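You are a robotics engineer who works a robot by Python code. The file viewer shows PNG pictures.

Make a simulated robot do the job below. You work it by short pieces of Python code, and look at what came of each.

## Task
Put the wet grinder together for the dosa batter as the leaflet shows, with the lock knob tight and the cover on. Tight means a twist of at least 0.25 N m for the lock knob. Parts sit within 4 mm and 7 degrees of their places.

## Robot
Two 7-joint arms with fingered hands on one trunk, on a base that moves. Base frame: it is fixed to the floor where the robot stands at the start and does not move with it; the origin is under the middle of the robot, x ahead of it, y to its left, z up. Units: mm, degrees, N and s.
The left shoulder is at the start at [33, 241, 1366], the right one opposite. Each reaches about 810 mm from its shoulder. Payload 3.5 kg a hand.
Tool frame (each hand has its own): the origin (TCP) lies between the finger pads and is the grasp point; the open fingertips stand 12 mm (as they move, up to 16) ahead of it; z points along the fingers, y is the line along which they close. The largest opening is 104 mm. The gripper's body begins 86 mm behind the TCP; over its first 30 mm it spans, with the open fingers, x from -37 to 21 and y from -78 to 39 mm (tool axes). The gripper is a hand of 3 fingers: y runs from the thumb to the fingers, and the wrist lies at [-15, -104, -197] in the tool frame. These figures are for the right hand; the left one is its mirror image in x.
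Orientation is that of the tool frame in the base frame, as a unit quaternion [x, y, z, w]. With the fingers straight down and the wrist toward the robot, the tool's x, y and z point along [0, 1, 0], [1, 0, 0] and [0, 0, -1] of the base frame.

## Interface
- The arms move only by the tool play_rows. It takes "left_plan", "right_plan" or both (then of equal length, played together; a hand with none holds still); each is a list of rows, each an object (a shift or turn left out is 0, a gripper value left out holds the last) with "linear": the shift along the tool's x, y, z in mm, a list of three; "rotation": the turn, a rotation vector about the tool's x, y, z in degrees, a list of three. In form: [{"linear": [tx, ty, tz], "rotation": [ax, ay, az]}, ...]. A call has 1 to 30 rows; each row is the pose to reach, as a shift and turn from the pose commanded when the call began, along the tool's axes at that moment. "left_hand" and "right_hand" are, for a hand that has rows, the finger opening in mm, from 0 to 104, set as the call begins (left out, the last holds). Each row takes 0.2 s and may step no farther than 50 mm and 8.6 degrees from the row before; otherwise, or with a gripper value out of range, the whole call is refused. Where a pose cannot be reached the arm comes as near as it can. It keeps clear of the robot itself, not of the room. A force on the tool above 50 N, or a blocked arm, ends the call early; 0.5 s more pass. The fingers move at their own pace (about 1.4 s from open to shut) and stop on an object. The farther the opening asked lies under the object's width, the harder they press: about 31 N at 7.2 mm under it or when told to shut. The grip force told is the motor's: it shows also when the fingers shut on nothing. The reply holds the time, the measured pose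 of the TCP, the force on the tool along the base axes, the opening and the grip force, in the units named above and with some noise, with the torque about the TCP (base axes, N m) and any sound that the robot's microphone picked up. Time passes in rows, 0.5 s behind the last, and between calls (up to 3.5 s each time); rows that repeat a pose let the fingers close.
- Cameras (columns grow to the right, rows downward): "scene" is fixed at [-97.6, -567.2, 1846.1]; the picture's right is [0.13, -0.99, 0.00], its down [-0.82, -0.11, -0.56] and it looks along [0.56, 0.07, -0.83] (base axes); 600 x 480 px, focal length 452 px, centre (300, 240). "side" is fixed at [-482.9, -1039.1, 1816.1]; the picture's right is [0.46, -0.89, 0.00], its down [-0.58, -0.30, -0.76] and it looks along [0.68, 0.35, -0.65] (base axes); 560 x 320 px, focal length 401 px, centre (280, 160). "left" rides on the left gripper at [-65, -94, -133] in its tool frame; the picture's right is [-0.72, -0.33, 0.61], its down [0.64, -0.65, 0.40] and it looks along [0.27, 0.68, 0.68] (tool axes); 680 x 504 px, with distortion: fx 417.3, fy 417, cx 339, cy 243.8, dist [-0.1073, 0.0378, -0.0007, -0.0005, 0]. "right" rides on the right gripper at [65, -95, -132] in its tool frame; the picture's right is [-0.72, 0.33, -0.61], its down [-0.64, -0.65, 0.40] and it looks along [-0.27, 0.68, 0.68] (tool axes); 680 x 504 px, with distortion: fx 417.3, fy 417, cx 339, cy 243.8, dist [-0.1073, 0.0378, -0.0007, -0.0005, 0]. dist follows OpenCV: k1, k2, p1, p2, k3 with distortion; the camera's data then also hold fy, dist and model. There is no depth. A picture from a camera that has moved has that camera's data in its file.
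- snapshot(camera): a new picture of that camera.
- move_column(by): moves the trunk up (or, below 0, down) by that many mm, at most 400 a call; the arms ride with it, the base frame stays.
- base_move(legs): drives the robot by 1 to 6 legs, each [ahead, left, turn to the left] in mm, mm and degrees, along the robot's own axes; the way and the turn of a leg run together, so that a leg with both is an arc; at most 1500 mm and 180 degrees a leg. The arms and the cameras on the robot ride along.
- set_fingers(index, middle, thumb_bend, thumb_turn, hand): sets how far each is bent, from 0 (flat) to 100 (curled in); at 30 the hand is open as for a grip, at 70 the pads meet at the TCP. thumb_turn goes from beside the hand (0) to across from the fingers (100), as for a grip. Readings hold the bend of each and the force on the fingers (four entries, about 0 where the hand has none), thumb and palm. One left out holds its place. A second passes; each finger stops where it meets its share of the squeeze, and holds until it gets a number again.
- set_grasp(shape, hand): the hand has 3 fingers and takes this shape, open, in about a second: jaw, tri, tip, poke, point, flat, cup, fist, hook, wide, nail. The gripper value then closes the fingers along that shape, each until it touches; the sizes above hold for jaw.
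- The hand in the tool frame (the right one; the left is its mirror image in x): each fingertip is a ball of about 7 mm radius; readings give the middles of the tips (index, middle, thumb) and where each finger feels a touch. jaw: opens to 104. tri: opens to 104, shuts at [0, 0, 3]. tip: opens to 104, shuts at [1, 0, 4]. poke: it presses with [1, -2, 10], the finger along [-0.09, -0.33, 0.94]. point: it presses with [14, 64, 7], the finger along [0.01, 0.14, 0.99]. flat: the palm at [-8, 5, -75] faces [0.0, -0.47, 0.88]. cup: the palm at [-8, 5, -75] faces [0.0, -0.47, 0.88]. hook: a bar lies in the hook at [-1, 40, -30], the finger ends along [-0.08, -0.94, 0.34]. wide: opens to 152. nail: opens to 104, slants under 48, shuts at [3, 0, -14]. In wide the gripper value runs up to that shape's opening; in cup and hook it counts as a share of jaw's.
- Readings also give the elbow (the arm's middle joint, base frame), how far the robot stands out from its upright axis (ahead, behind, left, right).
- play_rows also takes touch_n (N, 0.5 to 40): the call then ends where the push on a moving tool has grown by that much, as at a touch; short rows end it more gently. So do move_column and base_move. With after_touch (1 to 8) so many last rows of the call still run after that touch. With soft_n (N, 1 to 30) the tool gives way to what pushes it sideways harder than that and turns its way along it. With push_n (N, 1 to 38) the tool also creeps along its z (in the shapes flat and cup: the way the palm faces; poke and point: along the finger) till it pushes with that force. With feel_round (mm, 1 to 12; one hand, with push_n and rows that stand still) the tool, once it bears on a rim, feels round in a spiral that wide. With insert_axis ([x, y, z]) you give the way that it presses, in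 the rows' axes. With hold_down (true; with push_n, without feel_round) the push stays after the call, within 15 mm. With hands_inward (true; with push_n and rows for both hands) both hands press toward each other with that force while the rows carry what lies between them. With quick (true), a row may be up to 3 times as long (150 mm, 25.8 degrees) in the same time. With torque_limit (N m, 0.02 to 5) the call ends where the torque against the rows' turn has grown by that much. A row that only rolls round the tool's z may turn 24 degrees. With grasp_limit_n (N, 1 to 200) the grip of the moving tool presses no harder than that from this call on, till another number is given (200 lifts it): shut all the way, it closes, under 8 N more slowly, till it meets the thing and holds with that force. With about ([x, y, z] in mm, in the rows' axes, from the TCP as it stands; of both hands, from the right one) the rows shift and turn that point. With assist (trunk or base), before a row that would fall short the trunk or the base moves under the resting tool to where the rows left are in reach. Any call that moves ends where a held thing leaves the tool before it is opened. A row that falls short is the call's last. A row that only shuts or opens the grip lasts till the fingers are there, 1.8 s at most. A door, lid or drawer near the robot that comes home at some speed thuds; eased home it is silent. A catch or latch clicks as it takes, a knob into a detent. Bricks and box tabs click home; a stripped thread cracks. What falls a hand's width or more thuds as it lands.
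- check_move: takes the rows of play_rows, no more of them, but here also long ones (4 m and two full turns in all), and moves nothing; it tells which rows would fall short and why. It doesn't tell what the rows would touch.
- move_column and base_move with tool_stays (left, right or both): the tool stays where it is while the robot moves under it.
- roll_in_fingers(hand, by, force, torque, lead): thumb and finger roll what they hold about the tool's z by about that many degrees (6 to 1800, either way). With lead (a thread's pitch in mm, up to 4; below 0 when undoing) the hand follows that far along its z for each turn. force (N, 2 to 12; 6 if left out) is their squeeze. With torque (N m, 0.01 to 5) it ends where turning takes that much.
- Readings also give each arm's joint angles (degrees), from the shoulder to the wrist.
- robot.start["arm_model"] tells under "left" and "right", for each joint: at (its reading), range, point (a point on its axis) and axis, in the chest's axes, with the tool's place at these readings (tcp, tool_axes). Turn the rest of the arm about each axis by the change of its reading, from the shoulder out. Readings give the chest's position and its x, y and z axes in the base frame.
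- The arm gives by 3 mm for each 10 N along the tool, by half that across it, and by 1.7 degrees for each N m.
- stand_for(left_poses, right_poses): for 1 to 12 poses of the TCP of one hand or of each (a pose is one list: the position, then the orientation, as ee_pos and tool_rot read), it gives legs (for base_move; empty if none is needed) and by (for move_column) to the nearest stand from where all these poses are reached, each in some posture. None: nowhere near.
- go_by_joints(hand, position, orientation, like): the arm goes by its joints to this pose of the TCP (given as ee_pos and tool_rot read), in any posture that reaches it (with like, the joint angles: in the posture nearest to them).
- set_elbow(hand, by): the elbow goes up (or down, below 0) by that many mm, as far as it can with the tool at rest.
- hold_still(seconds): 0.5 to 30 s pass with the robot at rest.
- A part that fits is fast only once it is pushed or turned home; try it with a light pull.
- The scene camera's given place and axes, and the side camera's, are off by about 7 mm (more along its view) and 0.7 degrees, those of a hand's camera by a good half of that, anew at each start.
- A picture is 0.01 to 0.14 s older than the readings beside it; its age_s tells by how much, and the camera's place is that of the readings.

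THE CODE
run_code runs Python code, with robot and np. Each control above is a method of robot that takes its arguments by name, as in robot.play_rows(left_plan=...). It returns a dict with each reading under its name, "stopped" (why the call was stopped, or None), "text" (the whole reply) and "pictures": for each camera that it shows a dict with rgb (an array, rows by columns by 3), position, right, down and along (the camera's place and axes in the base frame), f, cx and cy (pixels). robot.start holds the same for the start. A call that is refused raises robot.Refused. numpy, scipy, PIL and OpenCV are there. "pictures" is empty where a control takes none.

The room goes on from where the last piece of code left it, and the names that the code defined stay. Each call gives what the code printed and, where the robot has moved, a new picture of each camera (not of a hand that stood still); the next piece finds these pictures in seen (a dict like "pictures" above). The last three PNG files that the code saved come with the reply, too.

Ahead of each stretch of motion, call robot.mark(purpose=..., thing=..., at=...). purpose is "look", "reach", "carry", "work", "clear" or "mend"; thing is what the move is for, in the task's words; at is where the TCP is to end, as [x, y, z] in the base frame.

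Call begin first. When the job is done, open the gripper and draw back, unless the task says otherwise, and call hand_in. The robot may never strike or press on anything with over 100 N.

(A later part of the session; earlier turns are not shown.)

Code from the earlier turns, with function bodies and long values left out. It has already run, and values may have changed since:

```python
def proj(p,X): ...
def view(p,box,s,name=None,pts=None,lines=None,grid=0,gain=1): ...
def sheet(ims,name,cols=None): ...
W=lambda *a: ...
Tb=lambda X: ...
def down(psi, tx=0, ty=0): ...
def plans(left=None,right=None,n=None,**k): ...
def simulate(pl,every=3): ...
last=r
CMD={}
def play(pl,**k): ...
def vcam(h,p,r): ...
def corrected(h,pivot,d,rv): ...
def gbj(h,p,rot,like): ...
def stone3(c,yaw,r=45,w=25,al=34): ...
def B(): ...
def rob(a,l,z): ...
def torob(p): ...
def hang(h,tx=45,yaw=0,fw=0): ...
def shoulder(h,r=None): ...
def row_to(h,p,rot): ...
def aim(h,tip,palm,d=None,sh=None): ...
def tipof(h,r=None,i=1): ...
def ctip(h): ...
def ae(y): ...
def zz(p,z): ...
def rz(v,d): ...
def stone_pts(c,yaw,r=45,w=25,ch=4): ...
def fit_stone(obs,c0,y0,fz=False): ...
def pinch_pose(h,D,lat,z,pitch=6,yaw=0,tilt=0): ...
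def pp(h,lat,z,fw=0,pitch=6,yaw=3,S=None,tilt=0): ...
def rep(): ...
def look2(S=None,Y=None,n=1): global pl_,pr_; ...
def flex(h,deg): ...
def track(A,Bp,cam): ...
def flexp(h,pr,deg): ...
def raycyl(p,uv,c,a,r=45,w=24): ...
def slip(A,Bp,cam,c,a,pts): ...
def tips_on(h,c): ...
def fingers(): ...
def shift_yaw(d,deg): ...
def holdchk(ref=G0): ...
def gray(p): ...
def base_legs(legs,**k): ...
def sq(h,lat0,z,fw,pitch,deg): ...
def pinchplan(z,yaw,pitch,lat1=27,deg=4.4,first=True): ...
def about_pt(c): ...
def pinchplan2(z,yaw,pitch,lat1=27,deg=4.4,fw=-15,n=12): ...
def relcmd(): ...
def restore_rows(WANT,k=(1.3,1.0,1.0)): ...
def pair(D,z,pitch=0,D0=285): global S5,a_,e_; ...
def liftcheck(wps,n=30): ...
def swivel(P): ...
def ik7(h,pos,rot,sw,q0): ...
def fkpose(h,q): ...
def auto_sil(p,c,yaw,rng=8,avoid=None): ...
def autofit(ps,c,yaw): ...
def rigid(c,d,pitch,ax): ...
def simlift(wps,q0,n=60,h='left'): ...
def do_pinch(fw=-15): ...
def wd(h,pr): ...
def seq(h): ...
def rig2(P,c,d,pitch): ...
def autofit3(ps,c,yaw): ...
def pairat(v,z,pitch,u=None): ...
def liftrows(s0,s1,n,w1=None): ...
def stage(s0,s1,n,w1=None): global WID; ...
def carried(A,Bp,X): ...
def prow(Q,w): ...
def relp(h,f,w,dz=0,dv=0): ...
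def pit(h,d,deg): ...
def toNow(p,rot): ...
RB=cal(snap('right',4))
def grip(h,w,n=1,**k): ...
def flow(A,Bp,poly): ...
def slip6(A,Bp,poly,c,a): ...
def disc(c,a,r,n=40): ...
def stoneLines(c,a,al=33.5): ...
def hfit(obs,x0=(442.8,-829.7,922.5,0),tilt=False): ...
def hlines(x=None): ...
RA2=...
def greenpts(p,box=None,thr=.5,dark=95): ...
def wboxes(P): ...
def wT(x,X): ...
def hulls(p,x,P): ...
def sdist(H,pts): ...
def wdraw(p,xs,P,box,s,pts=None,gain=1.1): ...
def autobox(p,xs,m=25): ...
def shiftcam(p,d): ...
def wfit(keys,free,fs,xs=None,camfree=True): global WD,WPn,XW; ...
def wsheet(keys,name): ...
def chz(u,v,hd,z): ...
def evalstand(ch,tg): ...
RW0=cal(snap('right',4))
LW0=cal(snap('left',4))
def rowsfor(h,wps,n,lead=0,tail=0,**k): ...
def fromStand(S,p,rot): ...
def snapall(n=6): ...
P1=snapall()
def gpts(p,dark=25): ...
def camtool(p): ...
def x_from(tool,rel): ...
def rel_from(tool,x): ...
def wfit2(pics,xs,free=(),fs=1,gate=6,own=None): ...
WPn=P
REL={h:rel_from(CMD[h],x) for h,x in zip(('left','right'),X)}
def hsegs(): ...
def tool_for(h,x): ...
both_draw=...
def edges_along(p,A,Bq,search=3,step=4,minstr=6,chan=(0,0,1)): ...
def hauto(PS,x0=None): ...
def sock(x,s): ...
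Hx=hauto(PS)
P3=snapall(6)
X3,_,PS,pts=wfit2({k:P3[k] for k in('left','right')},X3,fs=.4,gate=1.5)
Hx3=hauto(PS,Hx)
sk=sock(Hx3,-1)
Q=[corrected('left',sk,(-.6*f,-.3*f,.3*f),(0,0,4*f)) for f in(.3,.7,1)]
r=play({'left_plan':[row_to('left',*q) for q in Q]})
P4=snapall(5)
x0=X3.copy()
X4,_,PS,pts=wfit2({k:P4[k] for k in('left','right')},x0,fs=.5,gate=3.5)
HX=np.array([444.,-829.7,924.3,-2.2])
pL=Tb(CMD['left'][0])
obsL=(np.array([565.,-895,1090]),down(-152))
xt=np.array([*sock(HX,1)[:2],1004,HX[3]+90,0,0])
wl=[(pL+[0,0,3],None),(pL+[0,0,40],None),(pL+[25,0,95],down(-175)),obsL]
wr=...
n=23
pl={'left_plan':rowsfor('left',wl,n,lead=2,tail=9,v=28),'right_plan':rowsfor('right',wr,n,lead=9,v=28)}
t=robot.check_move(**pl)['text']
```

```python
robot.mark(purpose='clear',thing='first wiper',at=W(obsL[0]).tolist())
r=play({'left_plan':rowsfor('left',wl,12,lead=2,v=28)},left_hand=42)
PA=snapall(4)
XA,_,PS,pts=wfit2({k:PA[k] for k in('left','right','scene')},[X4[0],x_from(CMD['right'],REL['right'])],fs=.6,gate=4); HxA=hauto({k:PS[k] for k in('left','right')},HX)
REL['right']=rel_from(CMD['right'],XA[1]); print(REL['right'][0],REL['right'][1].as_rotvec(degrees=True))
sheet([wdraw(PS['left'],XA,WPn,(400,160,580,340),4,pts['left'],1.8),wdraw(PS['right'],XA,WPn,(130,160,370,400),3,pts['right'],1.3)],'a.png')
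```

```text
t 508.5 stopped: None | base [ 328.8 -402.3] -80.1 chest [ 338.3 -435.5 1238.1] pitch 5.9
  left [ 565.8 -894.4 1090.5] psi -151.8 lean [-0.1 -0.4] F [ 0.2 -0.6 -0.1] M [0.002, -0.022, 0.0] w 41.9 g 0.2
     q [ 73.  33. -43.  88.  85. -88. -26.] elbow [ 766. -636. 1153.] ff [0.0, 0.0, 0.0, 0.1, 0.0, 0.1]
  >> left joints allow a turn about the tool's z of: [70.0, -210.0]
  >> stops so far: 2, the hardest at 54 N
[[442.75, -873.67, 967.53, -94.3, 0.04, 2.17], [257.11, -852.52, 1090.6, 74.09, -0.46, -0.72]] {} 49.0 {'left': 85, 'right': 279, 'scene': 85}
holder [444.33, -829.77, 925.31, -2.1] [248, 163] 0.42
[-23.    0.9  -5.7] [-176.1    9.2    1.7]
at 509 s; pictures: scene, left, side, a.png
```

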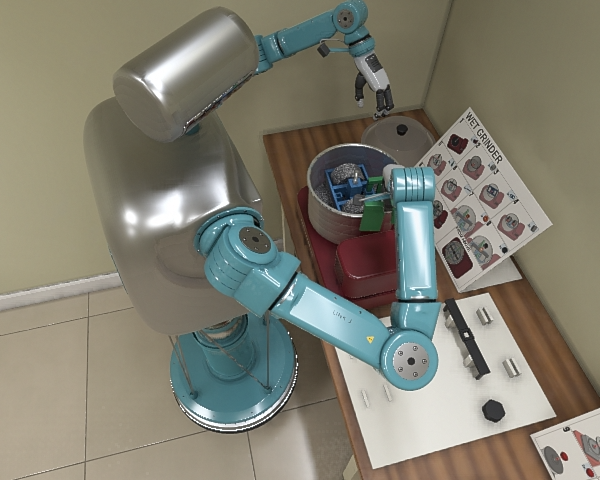

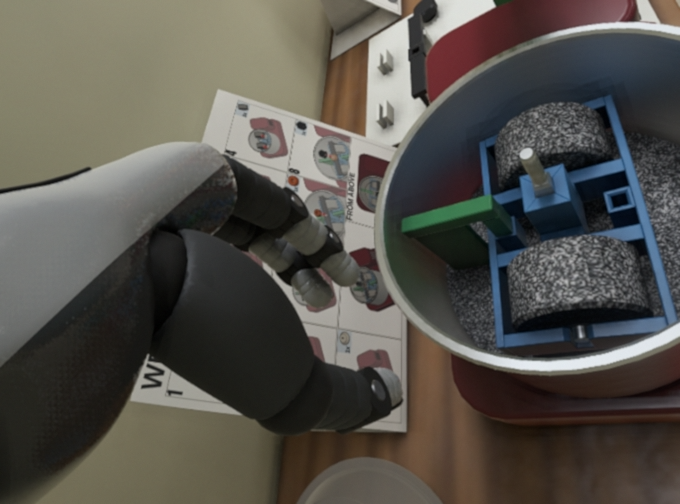

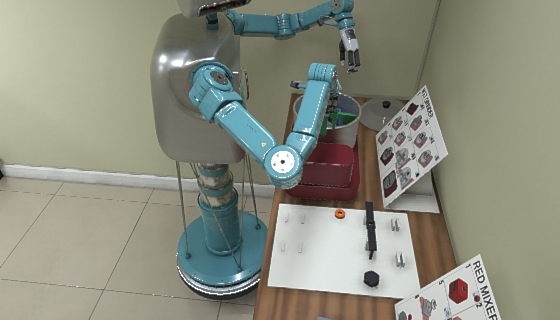

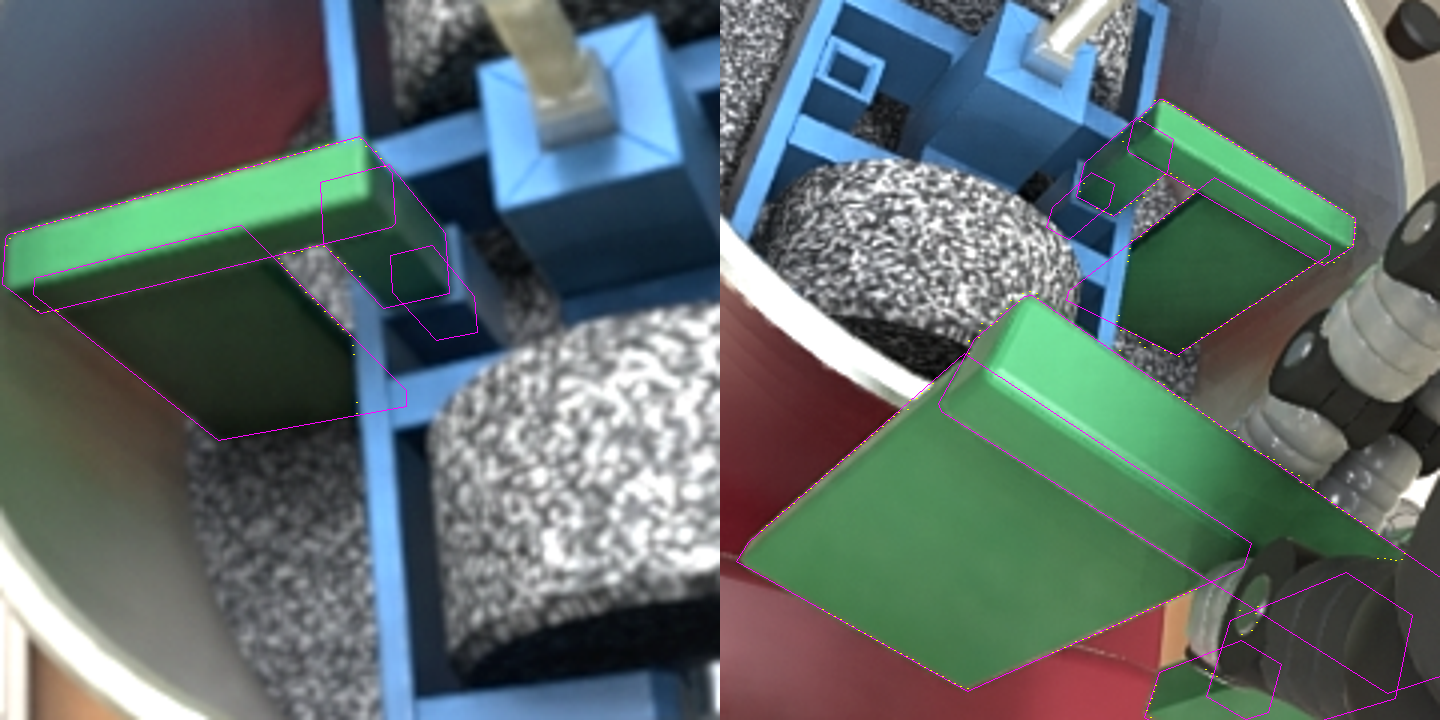

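```python
print([l for l in last['text'].split('\n') if l.startswith('right')])
sheet([view(p,(260,260,420,430),4,gain=1.6) for p in (P1['right'],P4['right'],PA['right'])],'a.png')
```

```text
['right_ee_pos: [552.6, -675.5, 1085.2]', 'right_tool_rot: [0.709, 0.705, 0.023, 0.026]', 'right_wrist_force: [0.5, 0.7, -1.6]', 'right_wrist_torque: [-0.03, 0.0, -0.01]', 'right_gripper_width: 6.0', 'right_grasp_force: 31.6', 'right_shape: jaw', 'right_bend: [70.0, 69.0, 63.0, 100.0]', 'right_finger forces: [19.1, 12.4, 0.2, 0.0, 31.3, 0.0]', 'right_fingertips: [[5.4, 4.7, 3.1], [-7.6, 8.0, 3.9], [-1.2, -15.1, 1.7]]', 'right_touch: [[5.1, 2.6, 2.8], [-8.6, 3.8, 4.6], [-1.7, -9.7, 2.7]]', 'right_joint angles: [62.4, 50.1, -41.0, 127.4, 79.4, -79.0, 7.8]', 'right_elbow: [189.0, -695.4, 1141.6]']
at 509 s; pictures: a.png
```

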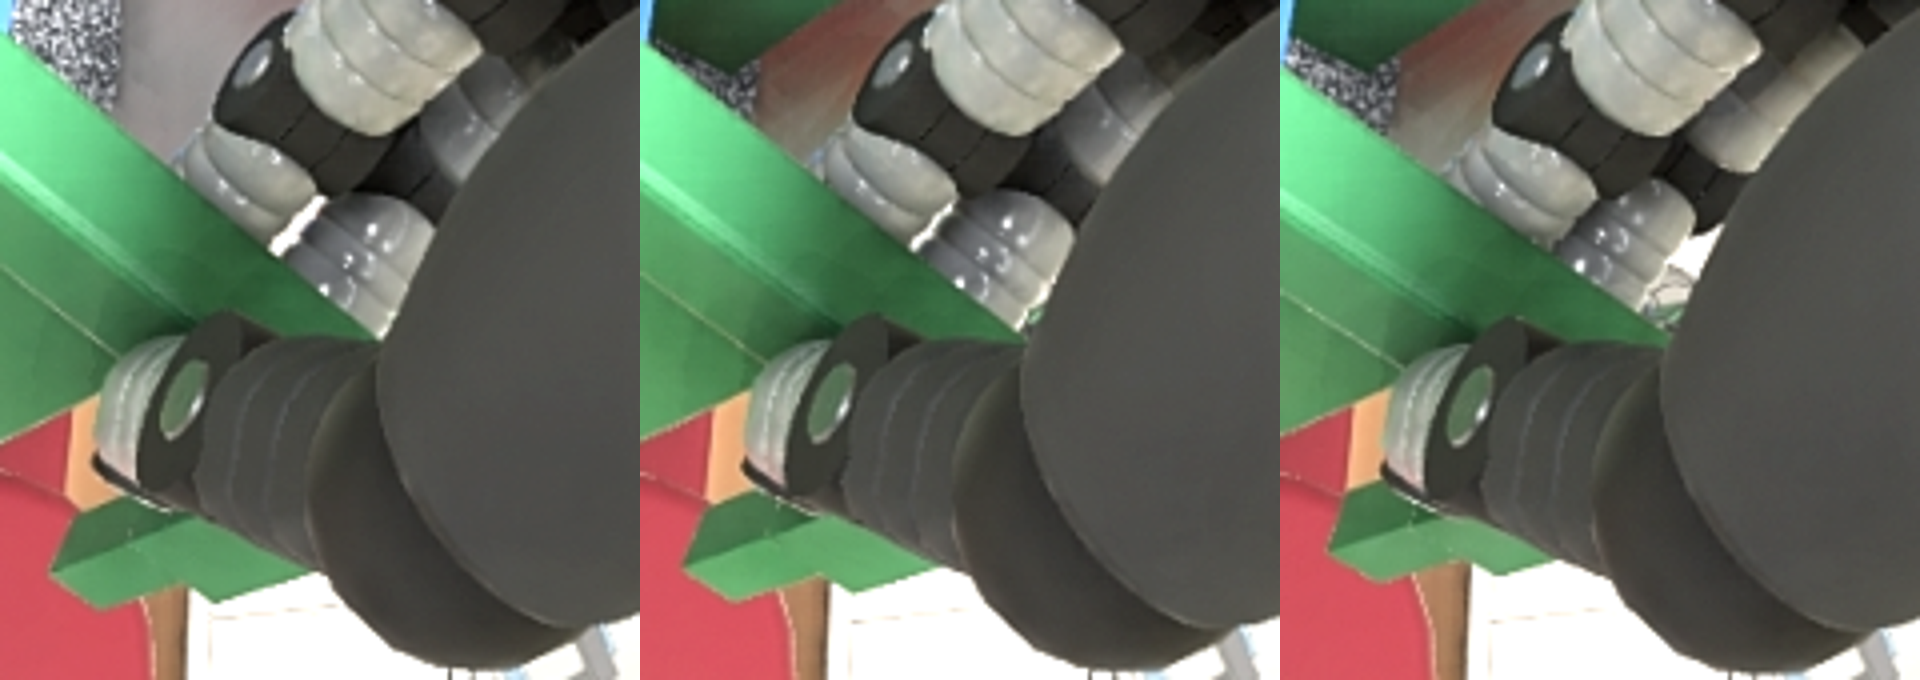

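```python
xt=np.array([*sock(HX,1)[:2],1004,HX[3]+90,0,0])
wr=[tool_for('right',xt+[-70,-15,96,-5,0,0]),tool_for('right',xt+[-8,0,92,0,0,0]),tool_for('right',xt+[0,0,55,0,0,0]),tool_for('right',xt)]
robot.mark(purpose='carry',thing='second wiper',at=W(wr[-1][0]-[0,0,38]).tolist())
pl=plans(right=wr,v=28); t=robot.check_move(**pl)['text']; print(len(pl['right_plan']),t.split('\n')[0])
if t.startswith('every'):
    r=play(pl); print(r['right_fingertips']); P2=snapall(5)
    X,_,PS,pts=wfit2({k:P2[k] for k in('left','right')},[XA[0],x_from(CMD['right'],REL['right'])],fs=.7,gate=5)
    X,_,PS,pts=wfit2({k:P2[k] for k in('left','right')},X,fs=.5,gate=2.5)
    Hx=hauto(PS,HX); L=hlines(Hx); print('socket',sock(Hx,1),'peg tip',Tb(wT(X[1],np.array([0,0,-68.3]))))
    both_draw(PS,X,(550,110,680,240),(170,280,350,460))
```

```text
12 every row is in reach
t 511.3 stopped: None | base [ 328.8 -402.3] -80.1 chest [ 338.4 -435.6 1238.1] pitch 5.9
  right [ 448.5 -764.8  998.8] psi -8.2 lean [ 3.5 -1.7] F [-0.6 -0.3 -0.3] M [-0.009, 0.004, -0.01] w 5.7 g 30.9
     q [ 63.  20. -65. 117.  56. -74.  12.] elbow [  71. -756. 1090.] ff [20.6, 9.3, 0.0, 0.1, 29.7, 0.0]
  >> right joints allow a turn about the tool's z of: [140.0, -190.0]
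  >> stops so far: 2, the hardest at 54 N
[[5.2, 7.4, 2.8], [-9.6, 6.9, 3.4], [1.6, -15.6, 2.7]]
[[442.25, -872.92, 966.9, -94.48, 0.39, 1.94], [443.68, -787.64, 1003.05, 81.14, -1.48, 1.21]] {} 44.9 {'left': 115, 'right': 133}
[[442.28, -873.04, 966.91, -94.53, 0.54, 1.96], [442.75, -787.56, 1001.77, 77.88, -0.76, 0.91]] {} 17.7 {'left': 97, 'right': 151}
holder [443.92, -829.13, 924.53, -1.71] [203, 78] 0.63
socket [ 445.2 -787.8  924.5] peg tip [ 443.4 -788.8  933.5]
at 511 s; pictures: scene, right, side, a.png
```

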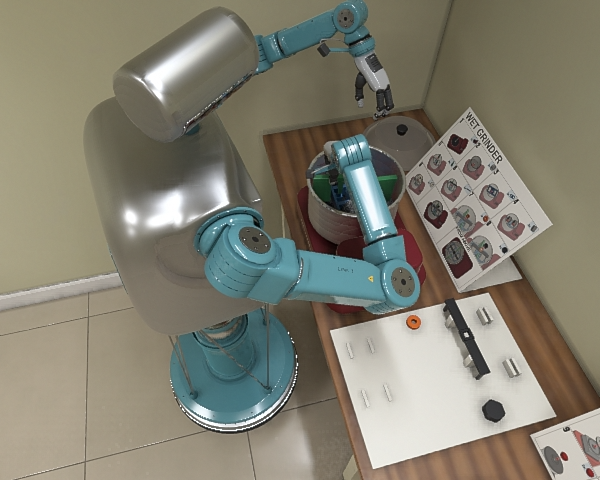

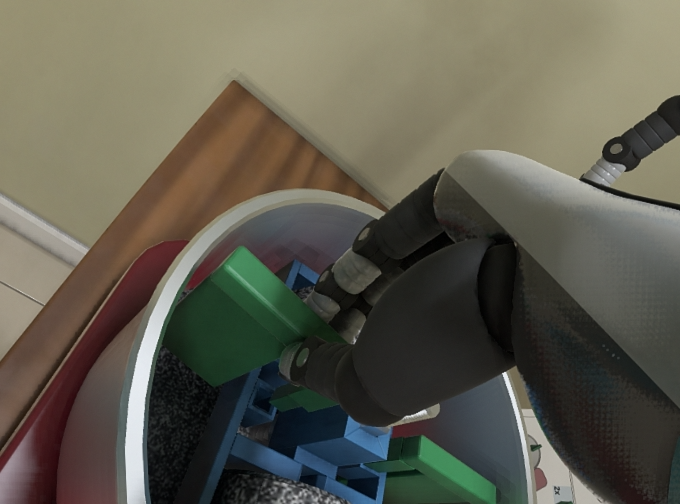

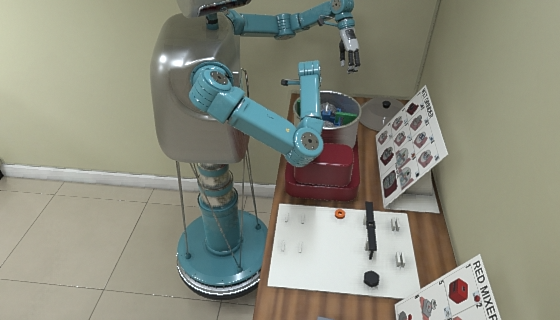

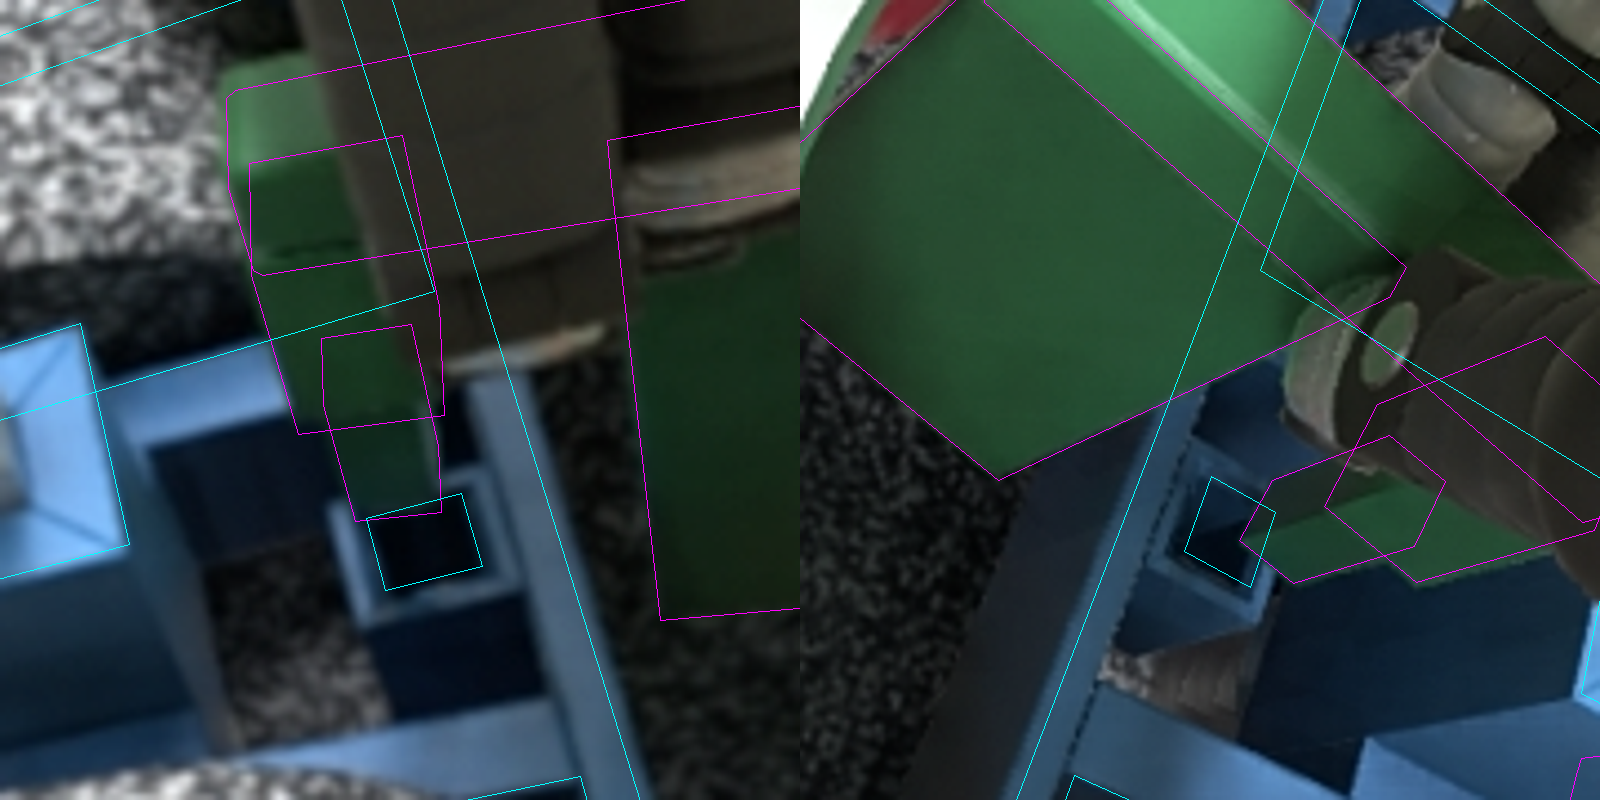

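```python
tip=Tb(wT(X[1],np.array([0,0,-68.3])))
Q=[corrected('right',tip,(0,0,0),(0,0,7*f)) for f in(.3,.7,1,1,1)]
r=play({'right_plan':[row_to('right',*q) for q in Q]},right_hand=0,grasp_limit_n=12); print(r['right_fingertips'])
def gpts(p,dark=4): return greenpts(p,dark=dark)
P2=snapall(8); x0=X.copy(); x0[1,3]+=8; x0[1,2]+=1.5
X,_,PS,pts=wfit2({k:P2[k] for k in('left','right')},x0,fs=1,gate=6)
X,_,PS,pts=wfit2({k:P2[k] for k in('left','right')},X,fs=.5,gate=2.5)
Hx=hauto(PS,HX); L=hlines(Hx); print('socket',sock(Hx,1),'peg tip',Tb(wT(X[1],np.array([0,0,-68.3]))))
both_draw(PS,X,(550,110,680,240),(150,240,370,460))
```

```text
t 512.8 stopped: None | base [ 328.8 -402.3] -80.1 chest [ 338.3 -435.6 1238.1] pitch 5.9
  right [ 445.1 -764.6  997.8] psi -0.9 lean [ 3.8 -0.9] F [ 0.5 -0.1 -1.6] M [0.028, 0.043, -0.05] w 7.3 g 11.8
     q [ 63.  21. -64. 115.  63. -72.   3.] elbow [  68. -759. 1089.] ff [7.9, 4.4, 0.0, 0.1, 12.2, 0.0]
  >> right joints allow a turn about the tool's z of: [150.0, -180.0]
  >> stops so far: 2, the hardest at 54 N
[[7.0, 8.2, 3.9], [-11.2, 7.7, 3.6], [0.4, -15.6, 2.9]]
[[441.82, -873.48, 967.24, -94.61, 0.58, 1.87], [441.8, -788.57, 1003.3, 86.52, -0.24, 0.45]] {} 140.2 {'left': 200, 'right': 279}
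[[441.68, -873.43, 967.13, -94.64, 0.63, 1.91], [441.74, -788.5, 1003.09, 86.63, -0.13, 0.47]] {} 35.7 {'left': 182, 'right': 246}
holder [443.34, -829.21, 925.01, -2.21] [204, 119] 0.49
socket [ 444.9 -787.9  925. ] peg tip [ 441.9 -789.1  934.8]
at 513 s; pictures: scene, right, side, a.png
```

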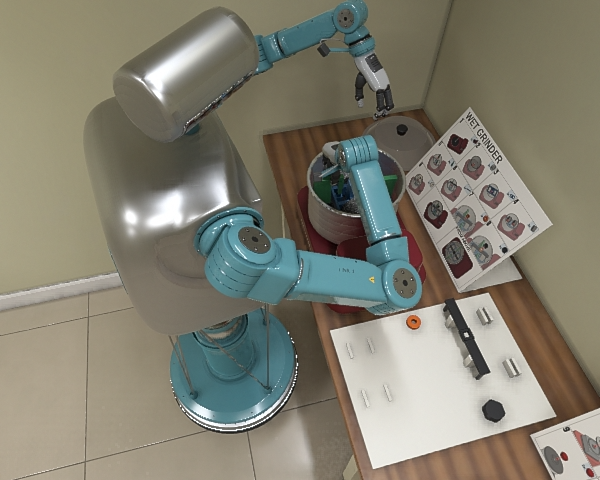

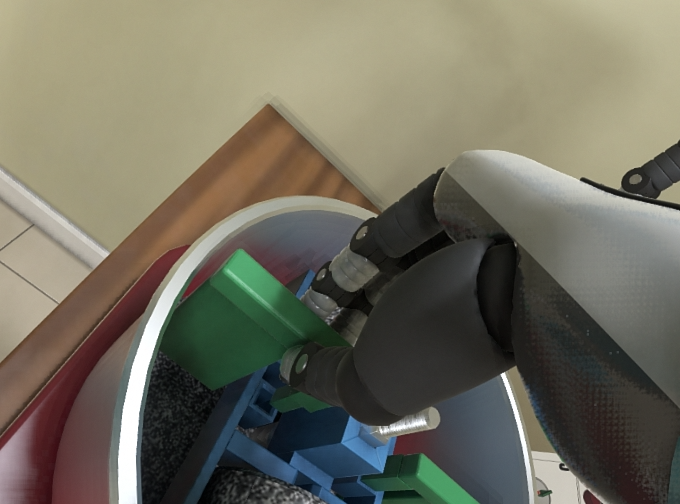

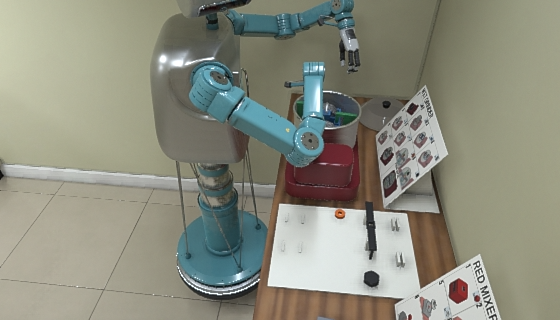

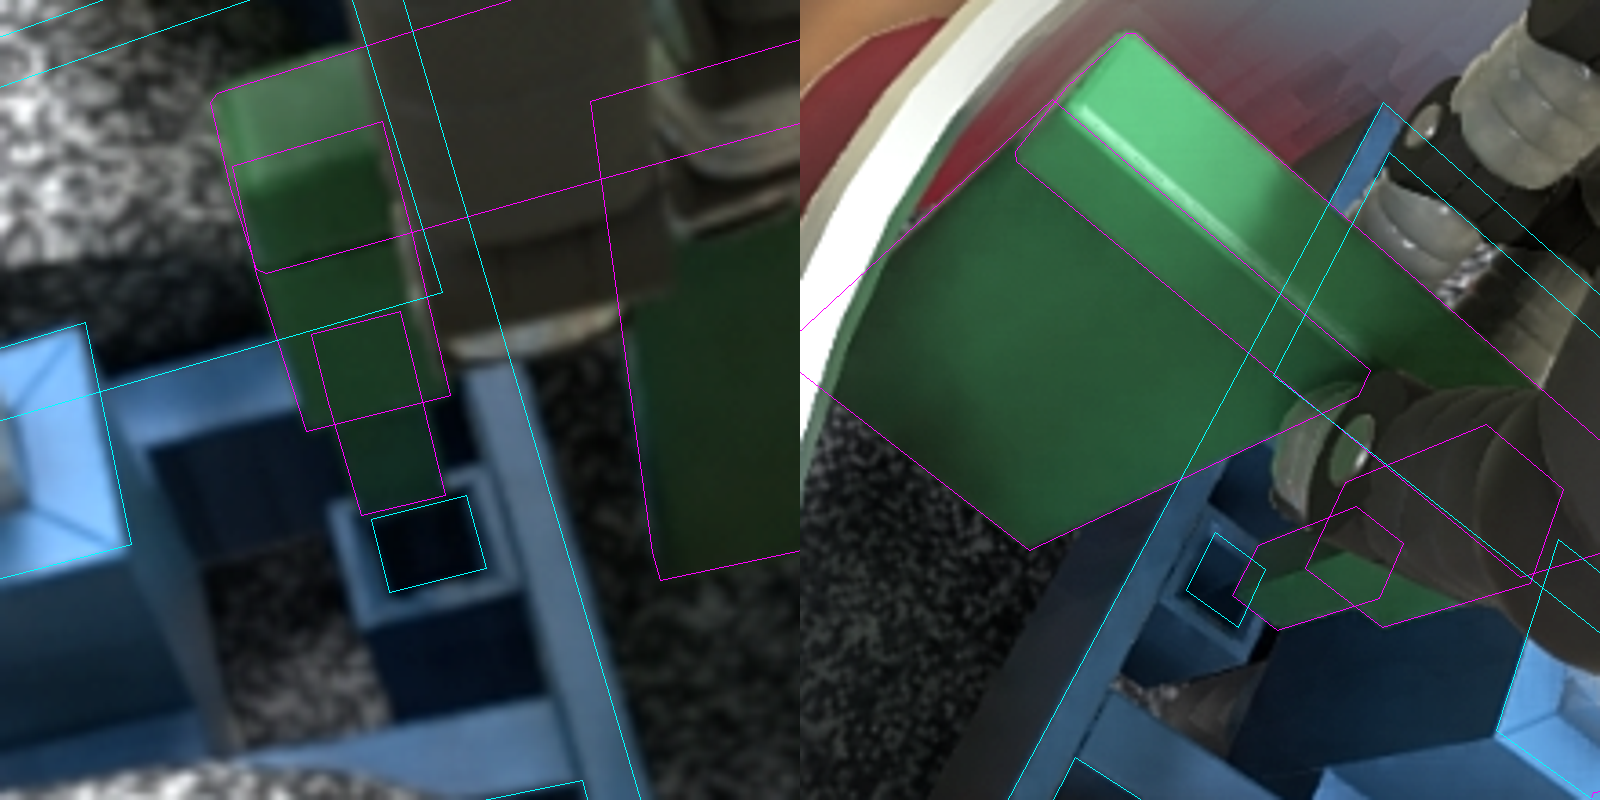

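```python
tip=Tb(wT(X[1],np.array([0,0,-68.3]))); sk=sock(Hx,1)
p1,r1=corrected('right',tip,(sk[0]-tip[0]-.1,sk[1]-tip[1]-.2,0),(0,0,1.0))
pl={'right_plan':[row_to('right',p1-[0,0,dz],r1) for dz in (1.5,4.5,7,9.5,12,15,19,23,27,31,34,36,38,39.5)]}
r=play(pl,touch_n=4); print(Tb(r['right_ee_pos'])[2]-p1[2],r['right_fingertips'])
P3=snapall(6); x0=X.copy(); x0[1]+=[2.8,1,-36.5,1,0,0]
X3,_,PS,pts=wfit2({k:P3[k] for k in('left','right')},x0,fs=.7,gate=4); Hx3=hauto(PS,Hx); L=hlines(Hx3)
both_draw(PS,X3,(550,120,680,250),(150,240,370,460))
```

```text
t 516.5 stopped: stopped in row 14 (right hand): the force on the tool changed by as much as was asked; the commanded pose now lies on the row's line, as far along as the tool got | base [ 328.8 -402.3] -80.1 chest [ 338.3 -435.4 1238.1] pitch 5.9
  right [ 448.4 -763.1  960.3] psi -0.0 lean [ 3.8 -1. ] F [0.4 0.3 1.7] M [-0.026, -0.011, 0.0] w 7.4 g 11.8
     q [ 60.  21. -67. 113.  60. -68.  -0.] elbow [  62. -750. 1074.] ff [7.9, 4.5, 0.1, 0.1, 12.4, 0.1]
  >> right joints allow a turn about the tool's z of: [80.0, -180.0]
  >> stops so far: 2, the hardest at 54 N
  >> stopped in row 14 (right hand): the force on the tool changed by as much as was asked; the commanded pose now lies on the row's line, as far along as the tool got
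cmd right [ 448.2 -764.   960.3] -0.12 [3.65, -0.93]
-37.552314750931714 [[6.0, 7.8, 3.2], [-11.2, 7.7, 3.6], [0.0, -15.6, 2.5]]
[[441.52, -874.19, 966.5, -92.52, 1.02, 2.27], [444.94, -787.13, 965.44, 88.36, 0.32, 0.82]] {} 32.6 {'left': 137, 'right': 152}
holder [443.36, -829.58, 923.78, -1.65] [179, 46] 0.55
at 517 s; pictures: scene, right, side, a.png
```

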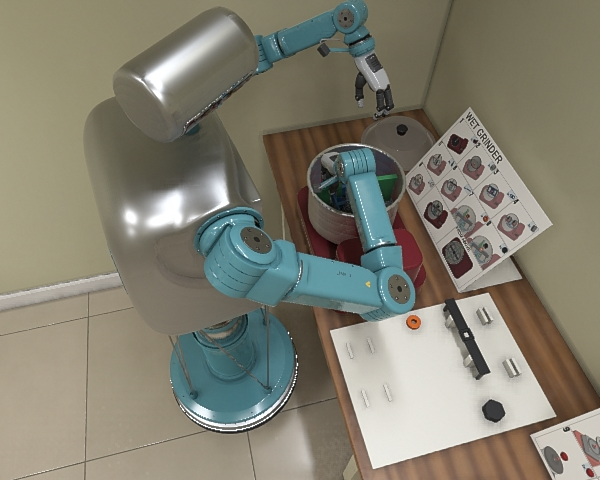

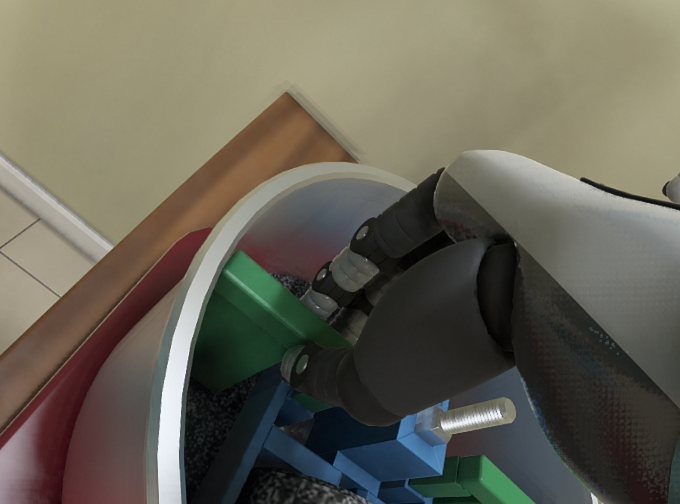

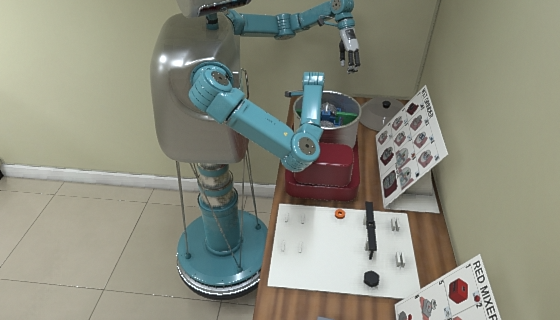

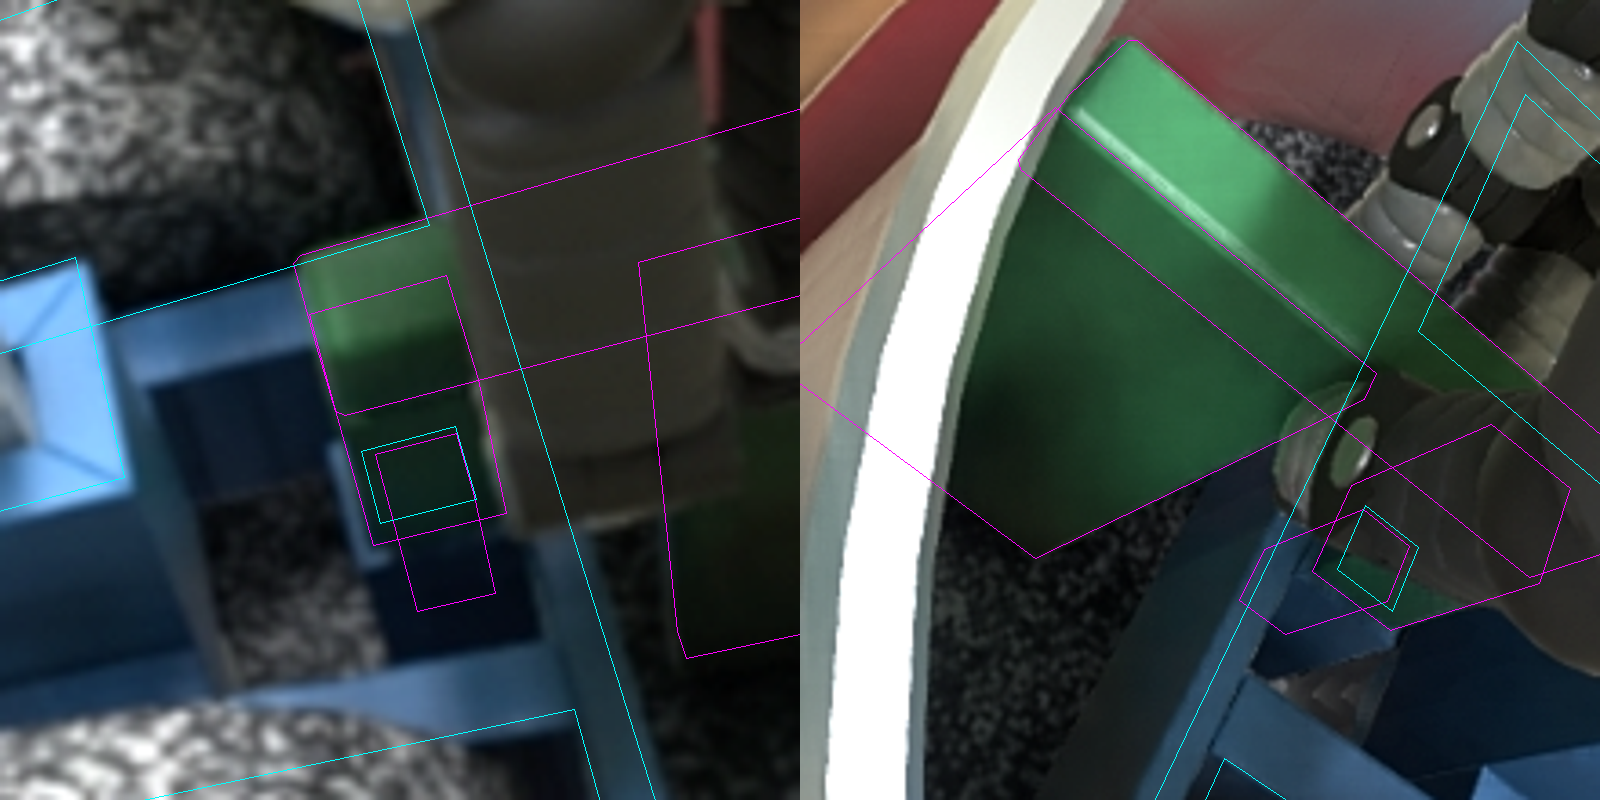

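```python
p0=Tb(CMD['right'][0]); robot.mark(purpose='clear',thing='second wiper',at=W(p0+[0,0,80]).tolist())
r=play({'right_plan':[row_to('right',p0+[0,0,dz],CMD['right'][1]) for dz in (0,0,4,18,42,66,78)]},right_hand=50)
PB=snapall(5)
XB,_,PS,pts=wfit2({k:PB[k] for k in('left','right','scene','side')},X3,fs=.6,gate=4); HxB=hauto({k:PS[k] for k in('left','right')},HX)
BARP={'RA2':(RA2,(180,10,400,230),4),'RW0':(RW0,(0,160,220,380),4),'LW0':(LW0,(450,170,670,390),4),'RB':(RB,(340,20,560,240),4)}
sheet([view(p,b,s,grid=20,gain=1.6) for p,b,s in BARP.values()],'a.png',2)
```

```text
t 519.5 stopped: None | base [ 328.8 -402.3] -80.1 chest [ 338.3 -435.5 1238.1] pitch 5.9
  right [ 448.4 -763.  1037.9] psi -0.0 lean [ 3.8 -1. ] F [-0.  -0.9 -0.6] M [-0.011, -0.028, -0.01] w 47.9 g 0.0
     q [ 68.  19. -61. 116.  67. -76.   5.] elbow [  78. -770. 1109.] ff [0.0, 0.1, 0.0, 0.0, 0.0, 0.0]
  >> right joints allow a turn about the tool's z of: [150.0, -180.0]
  >> stops so far: 2, the hardest at 54 N
[[441.58, -874.14, 968.02, -92.4, 0.82, 2.58], [445.24, -785.98, 967.25, 87.75, 0.48, 1.82]] {} 51.2 {'left': 185, 'right': 170, 'scene': 40, 'side': 23}
holder [443.38, -829.44, 924.65, -1.79] [207, 121] 0.63
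at 520 s; pictures: scene, right, side, a.png
```

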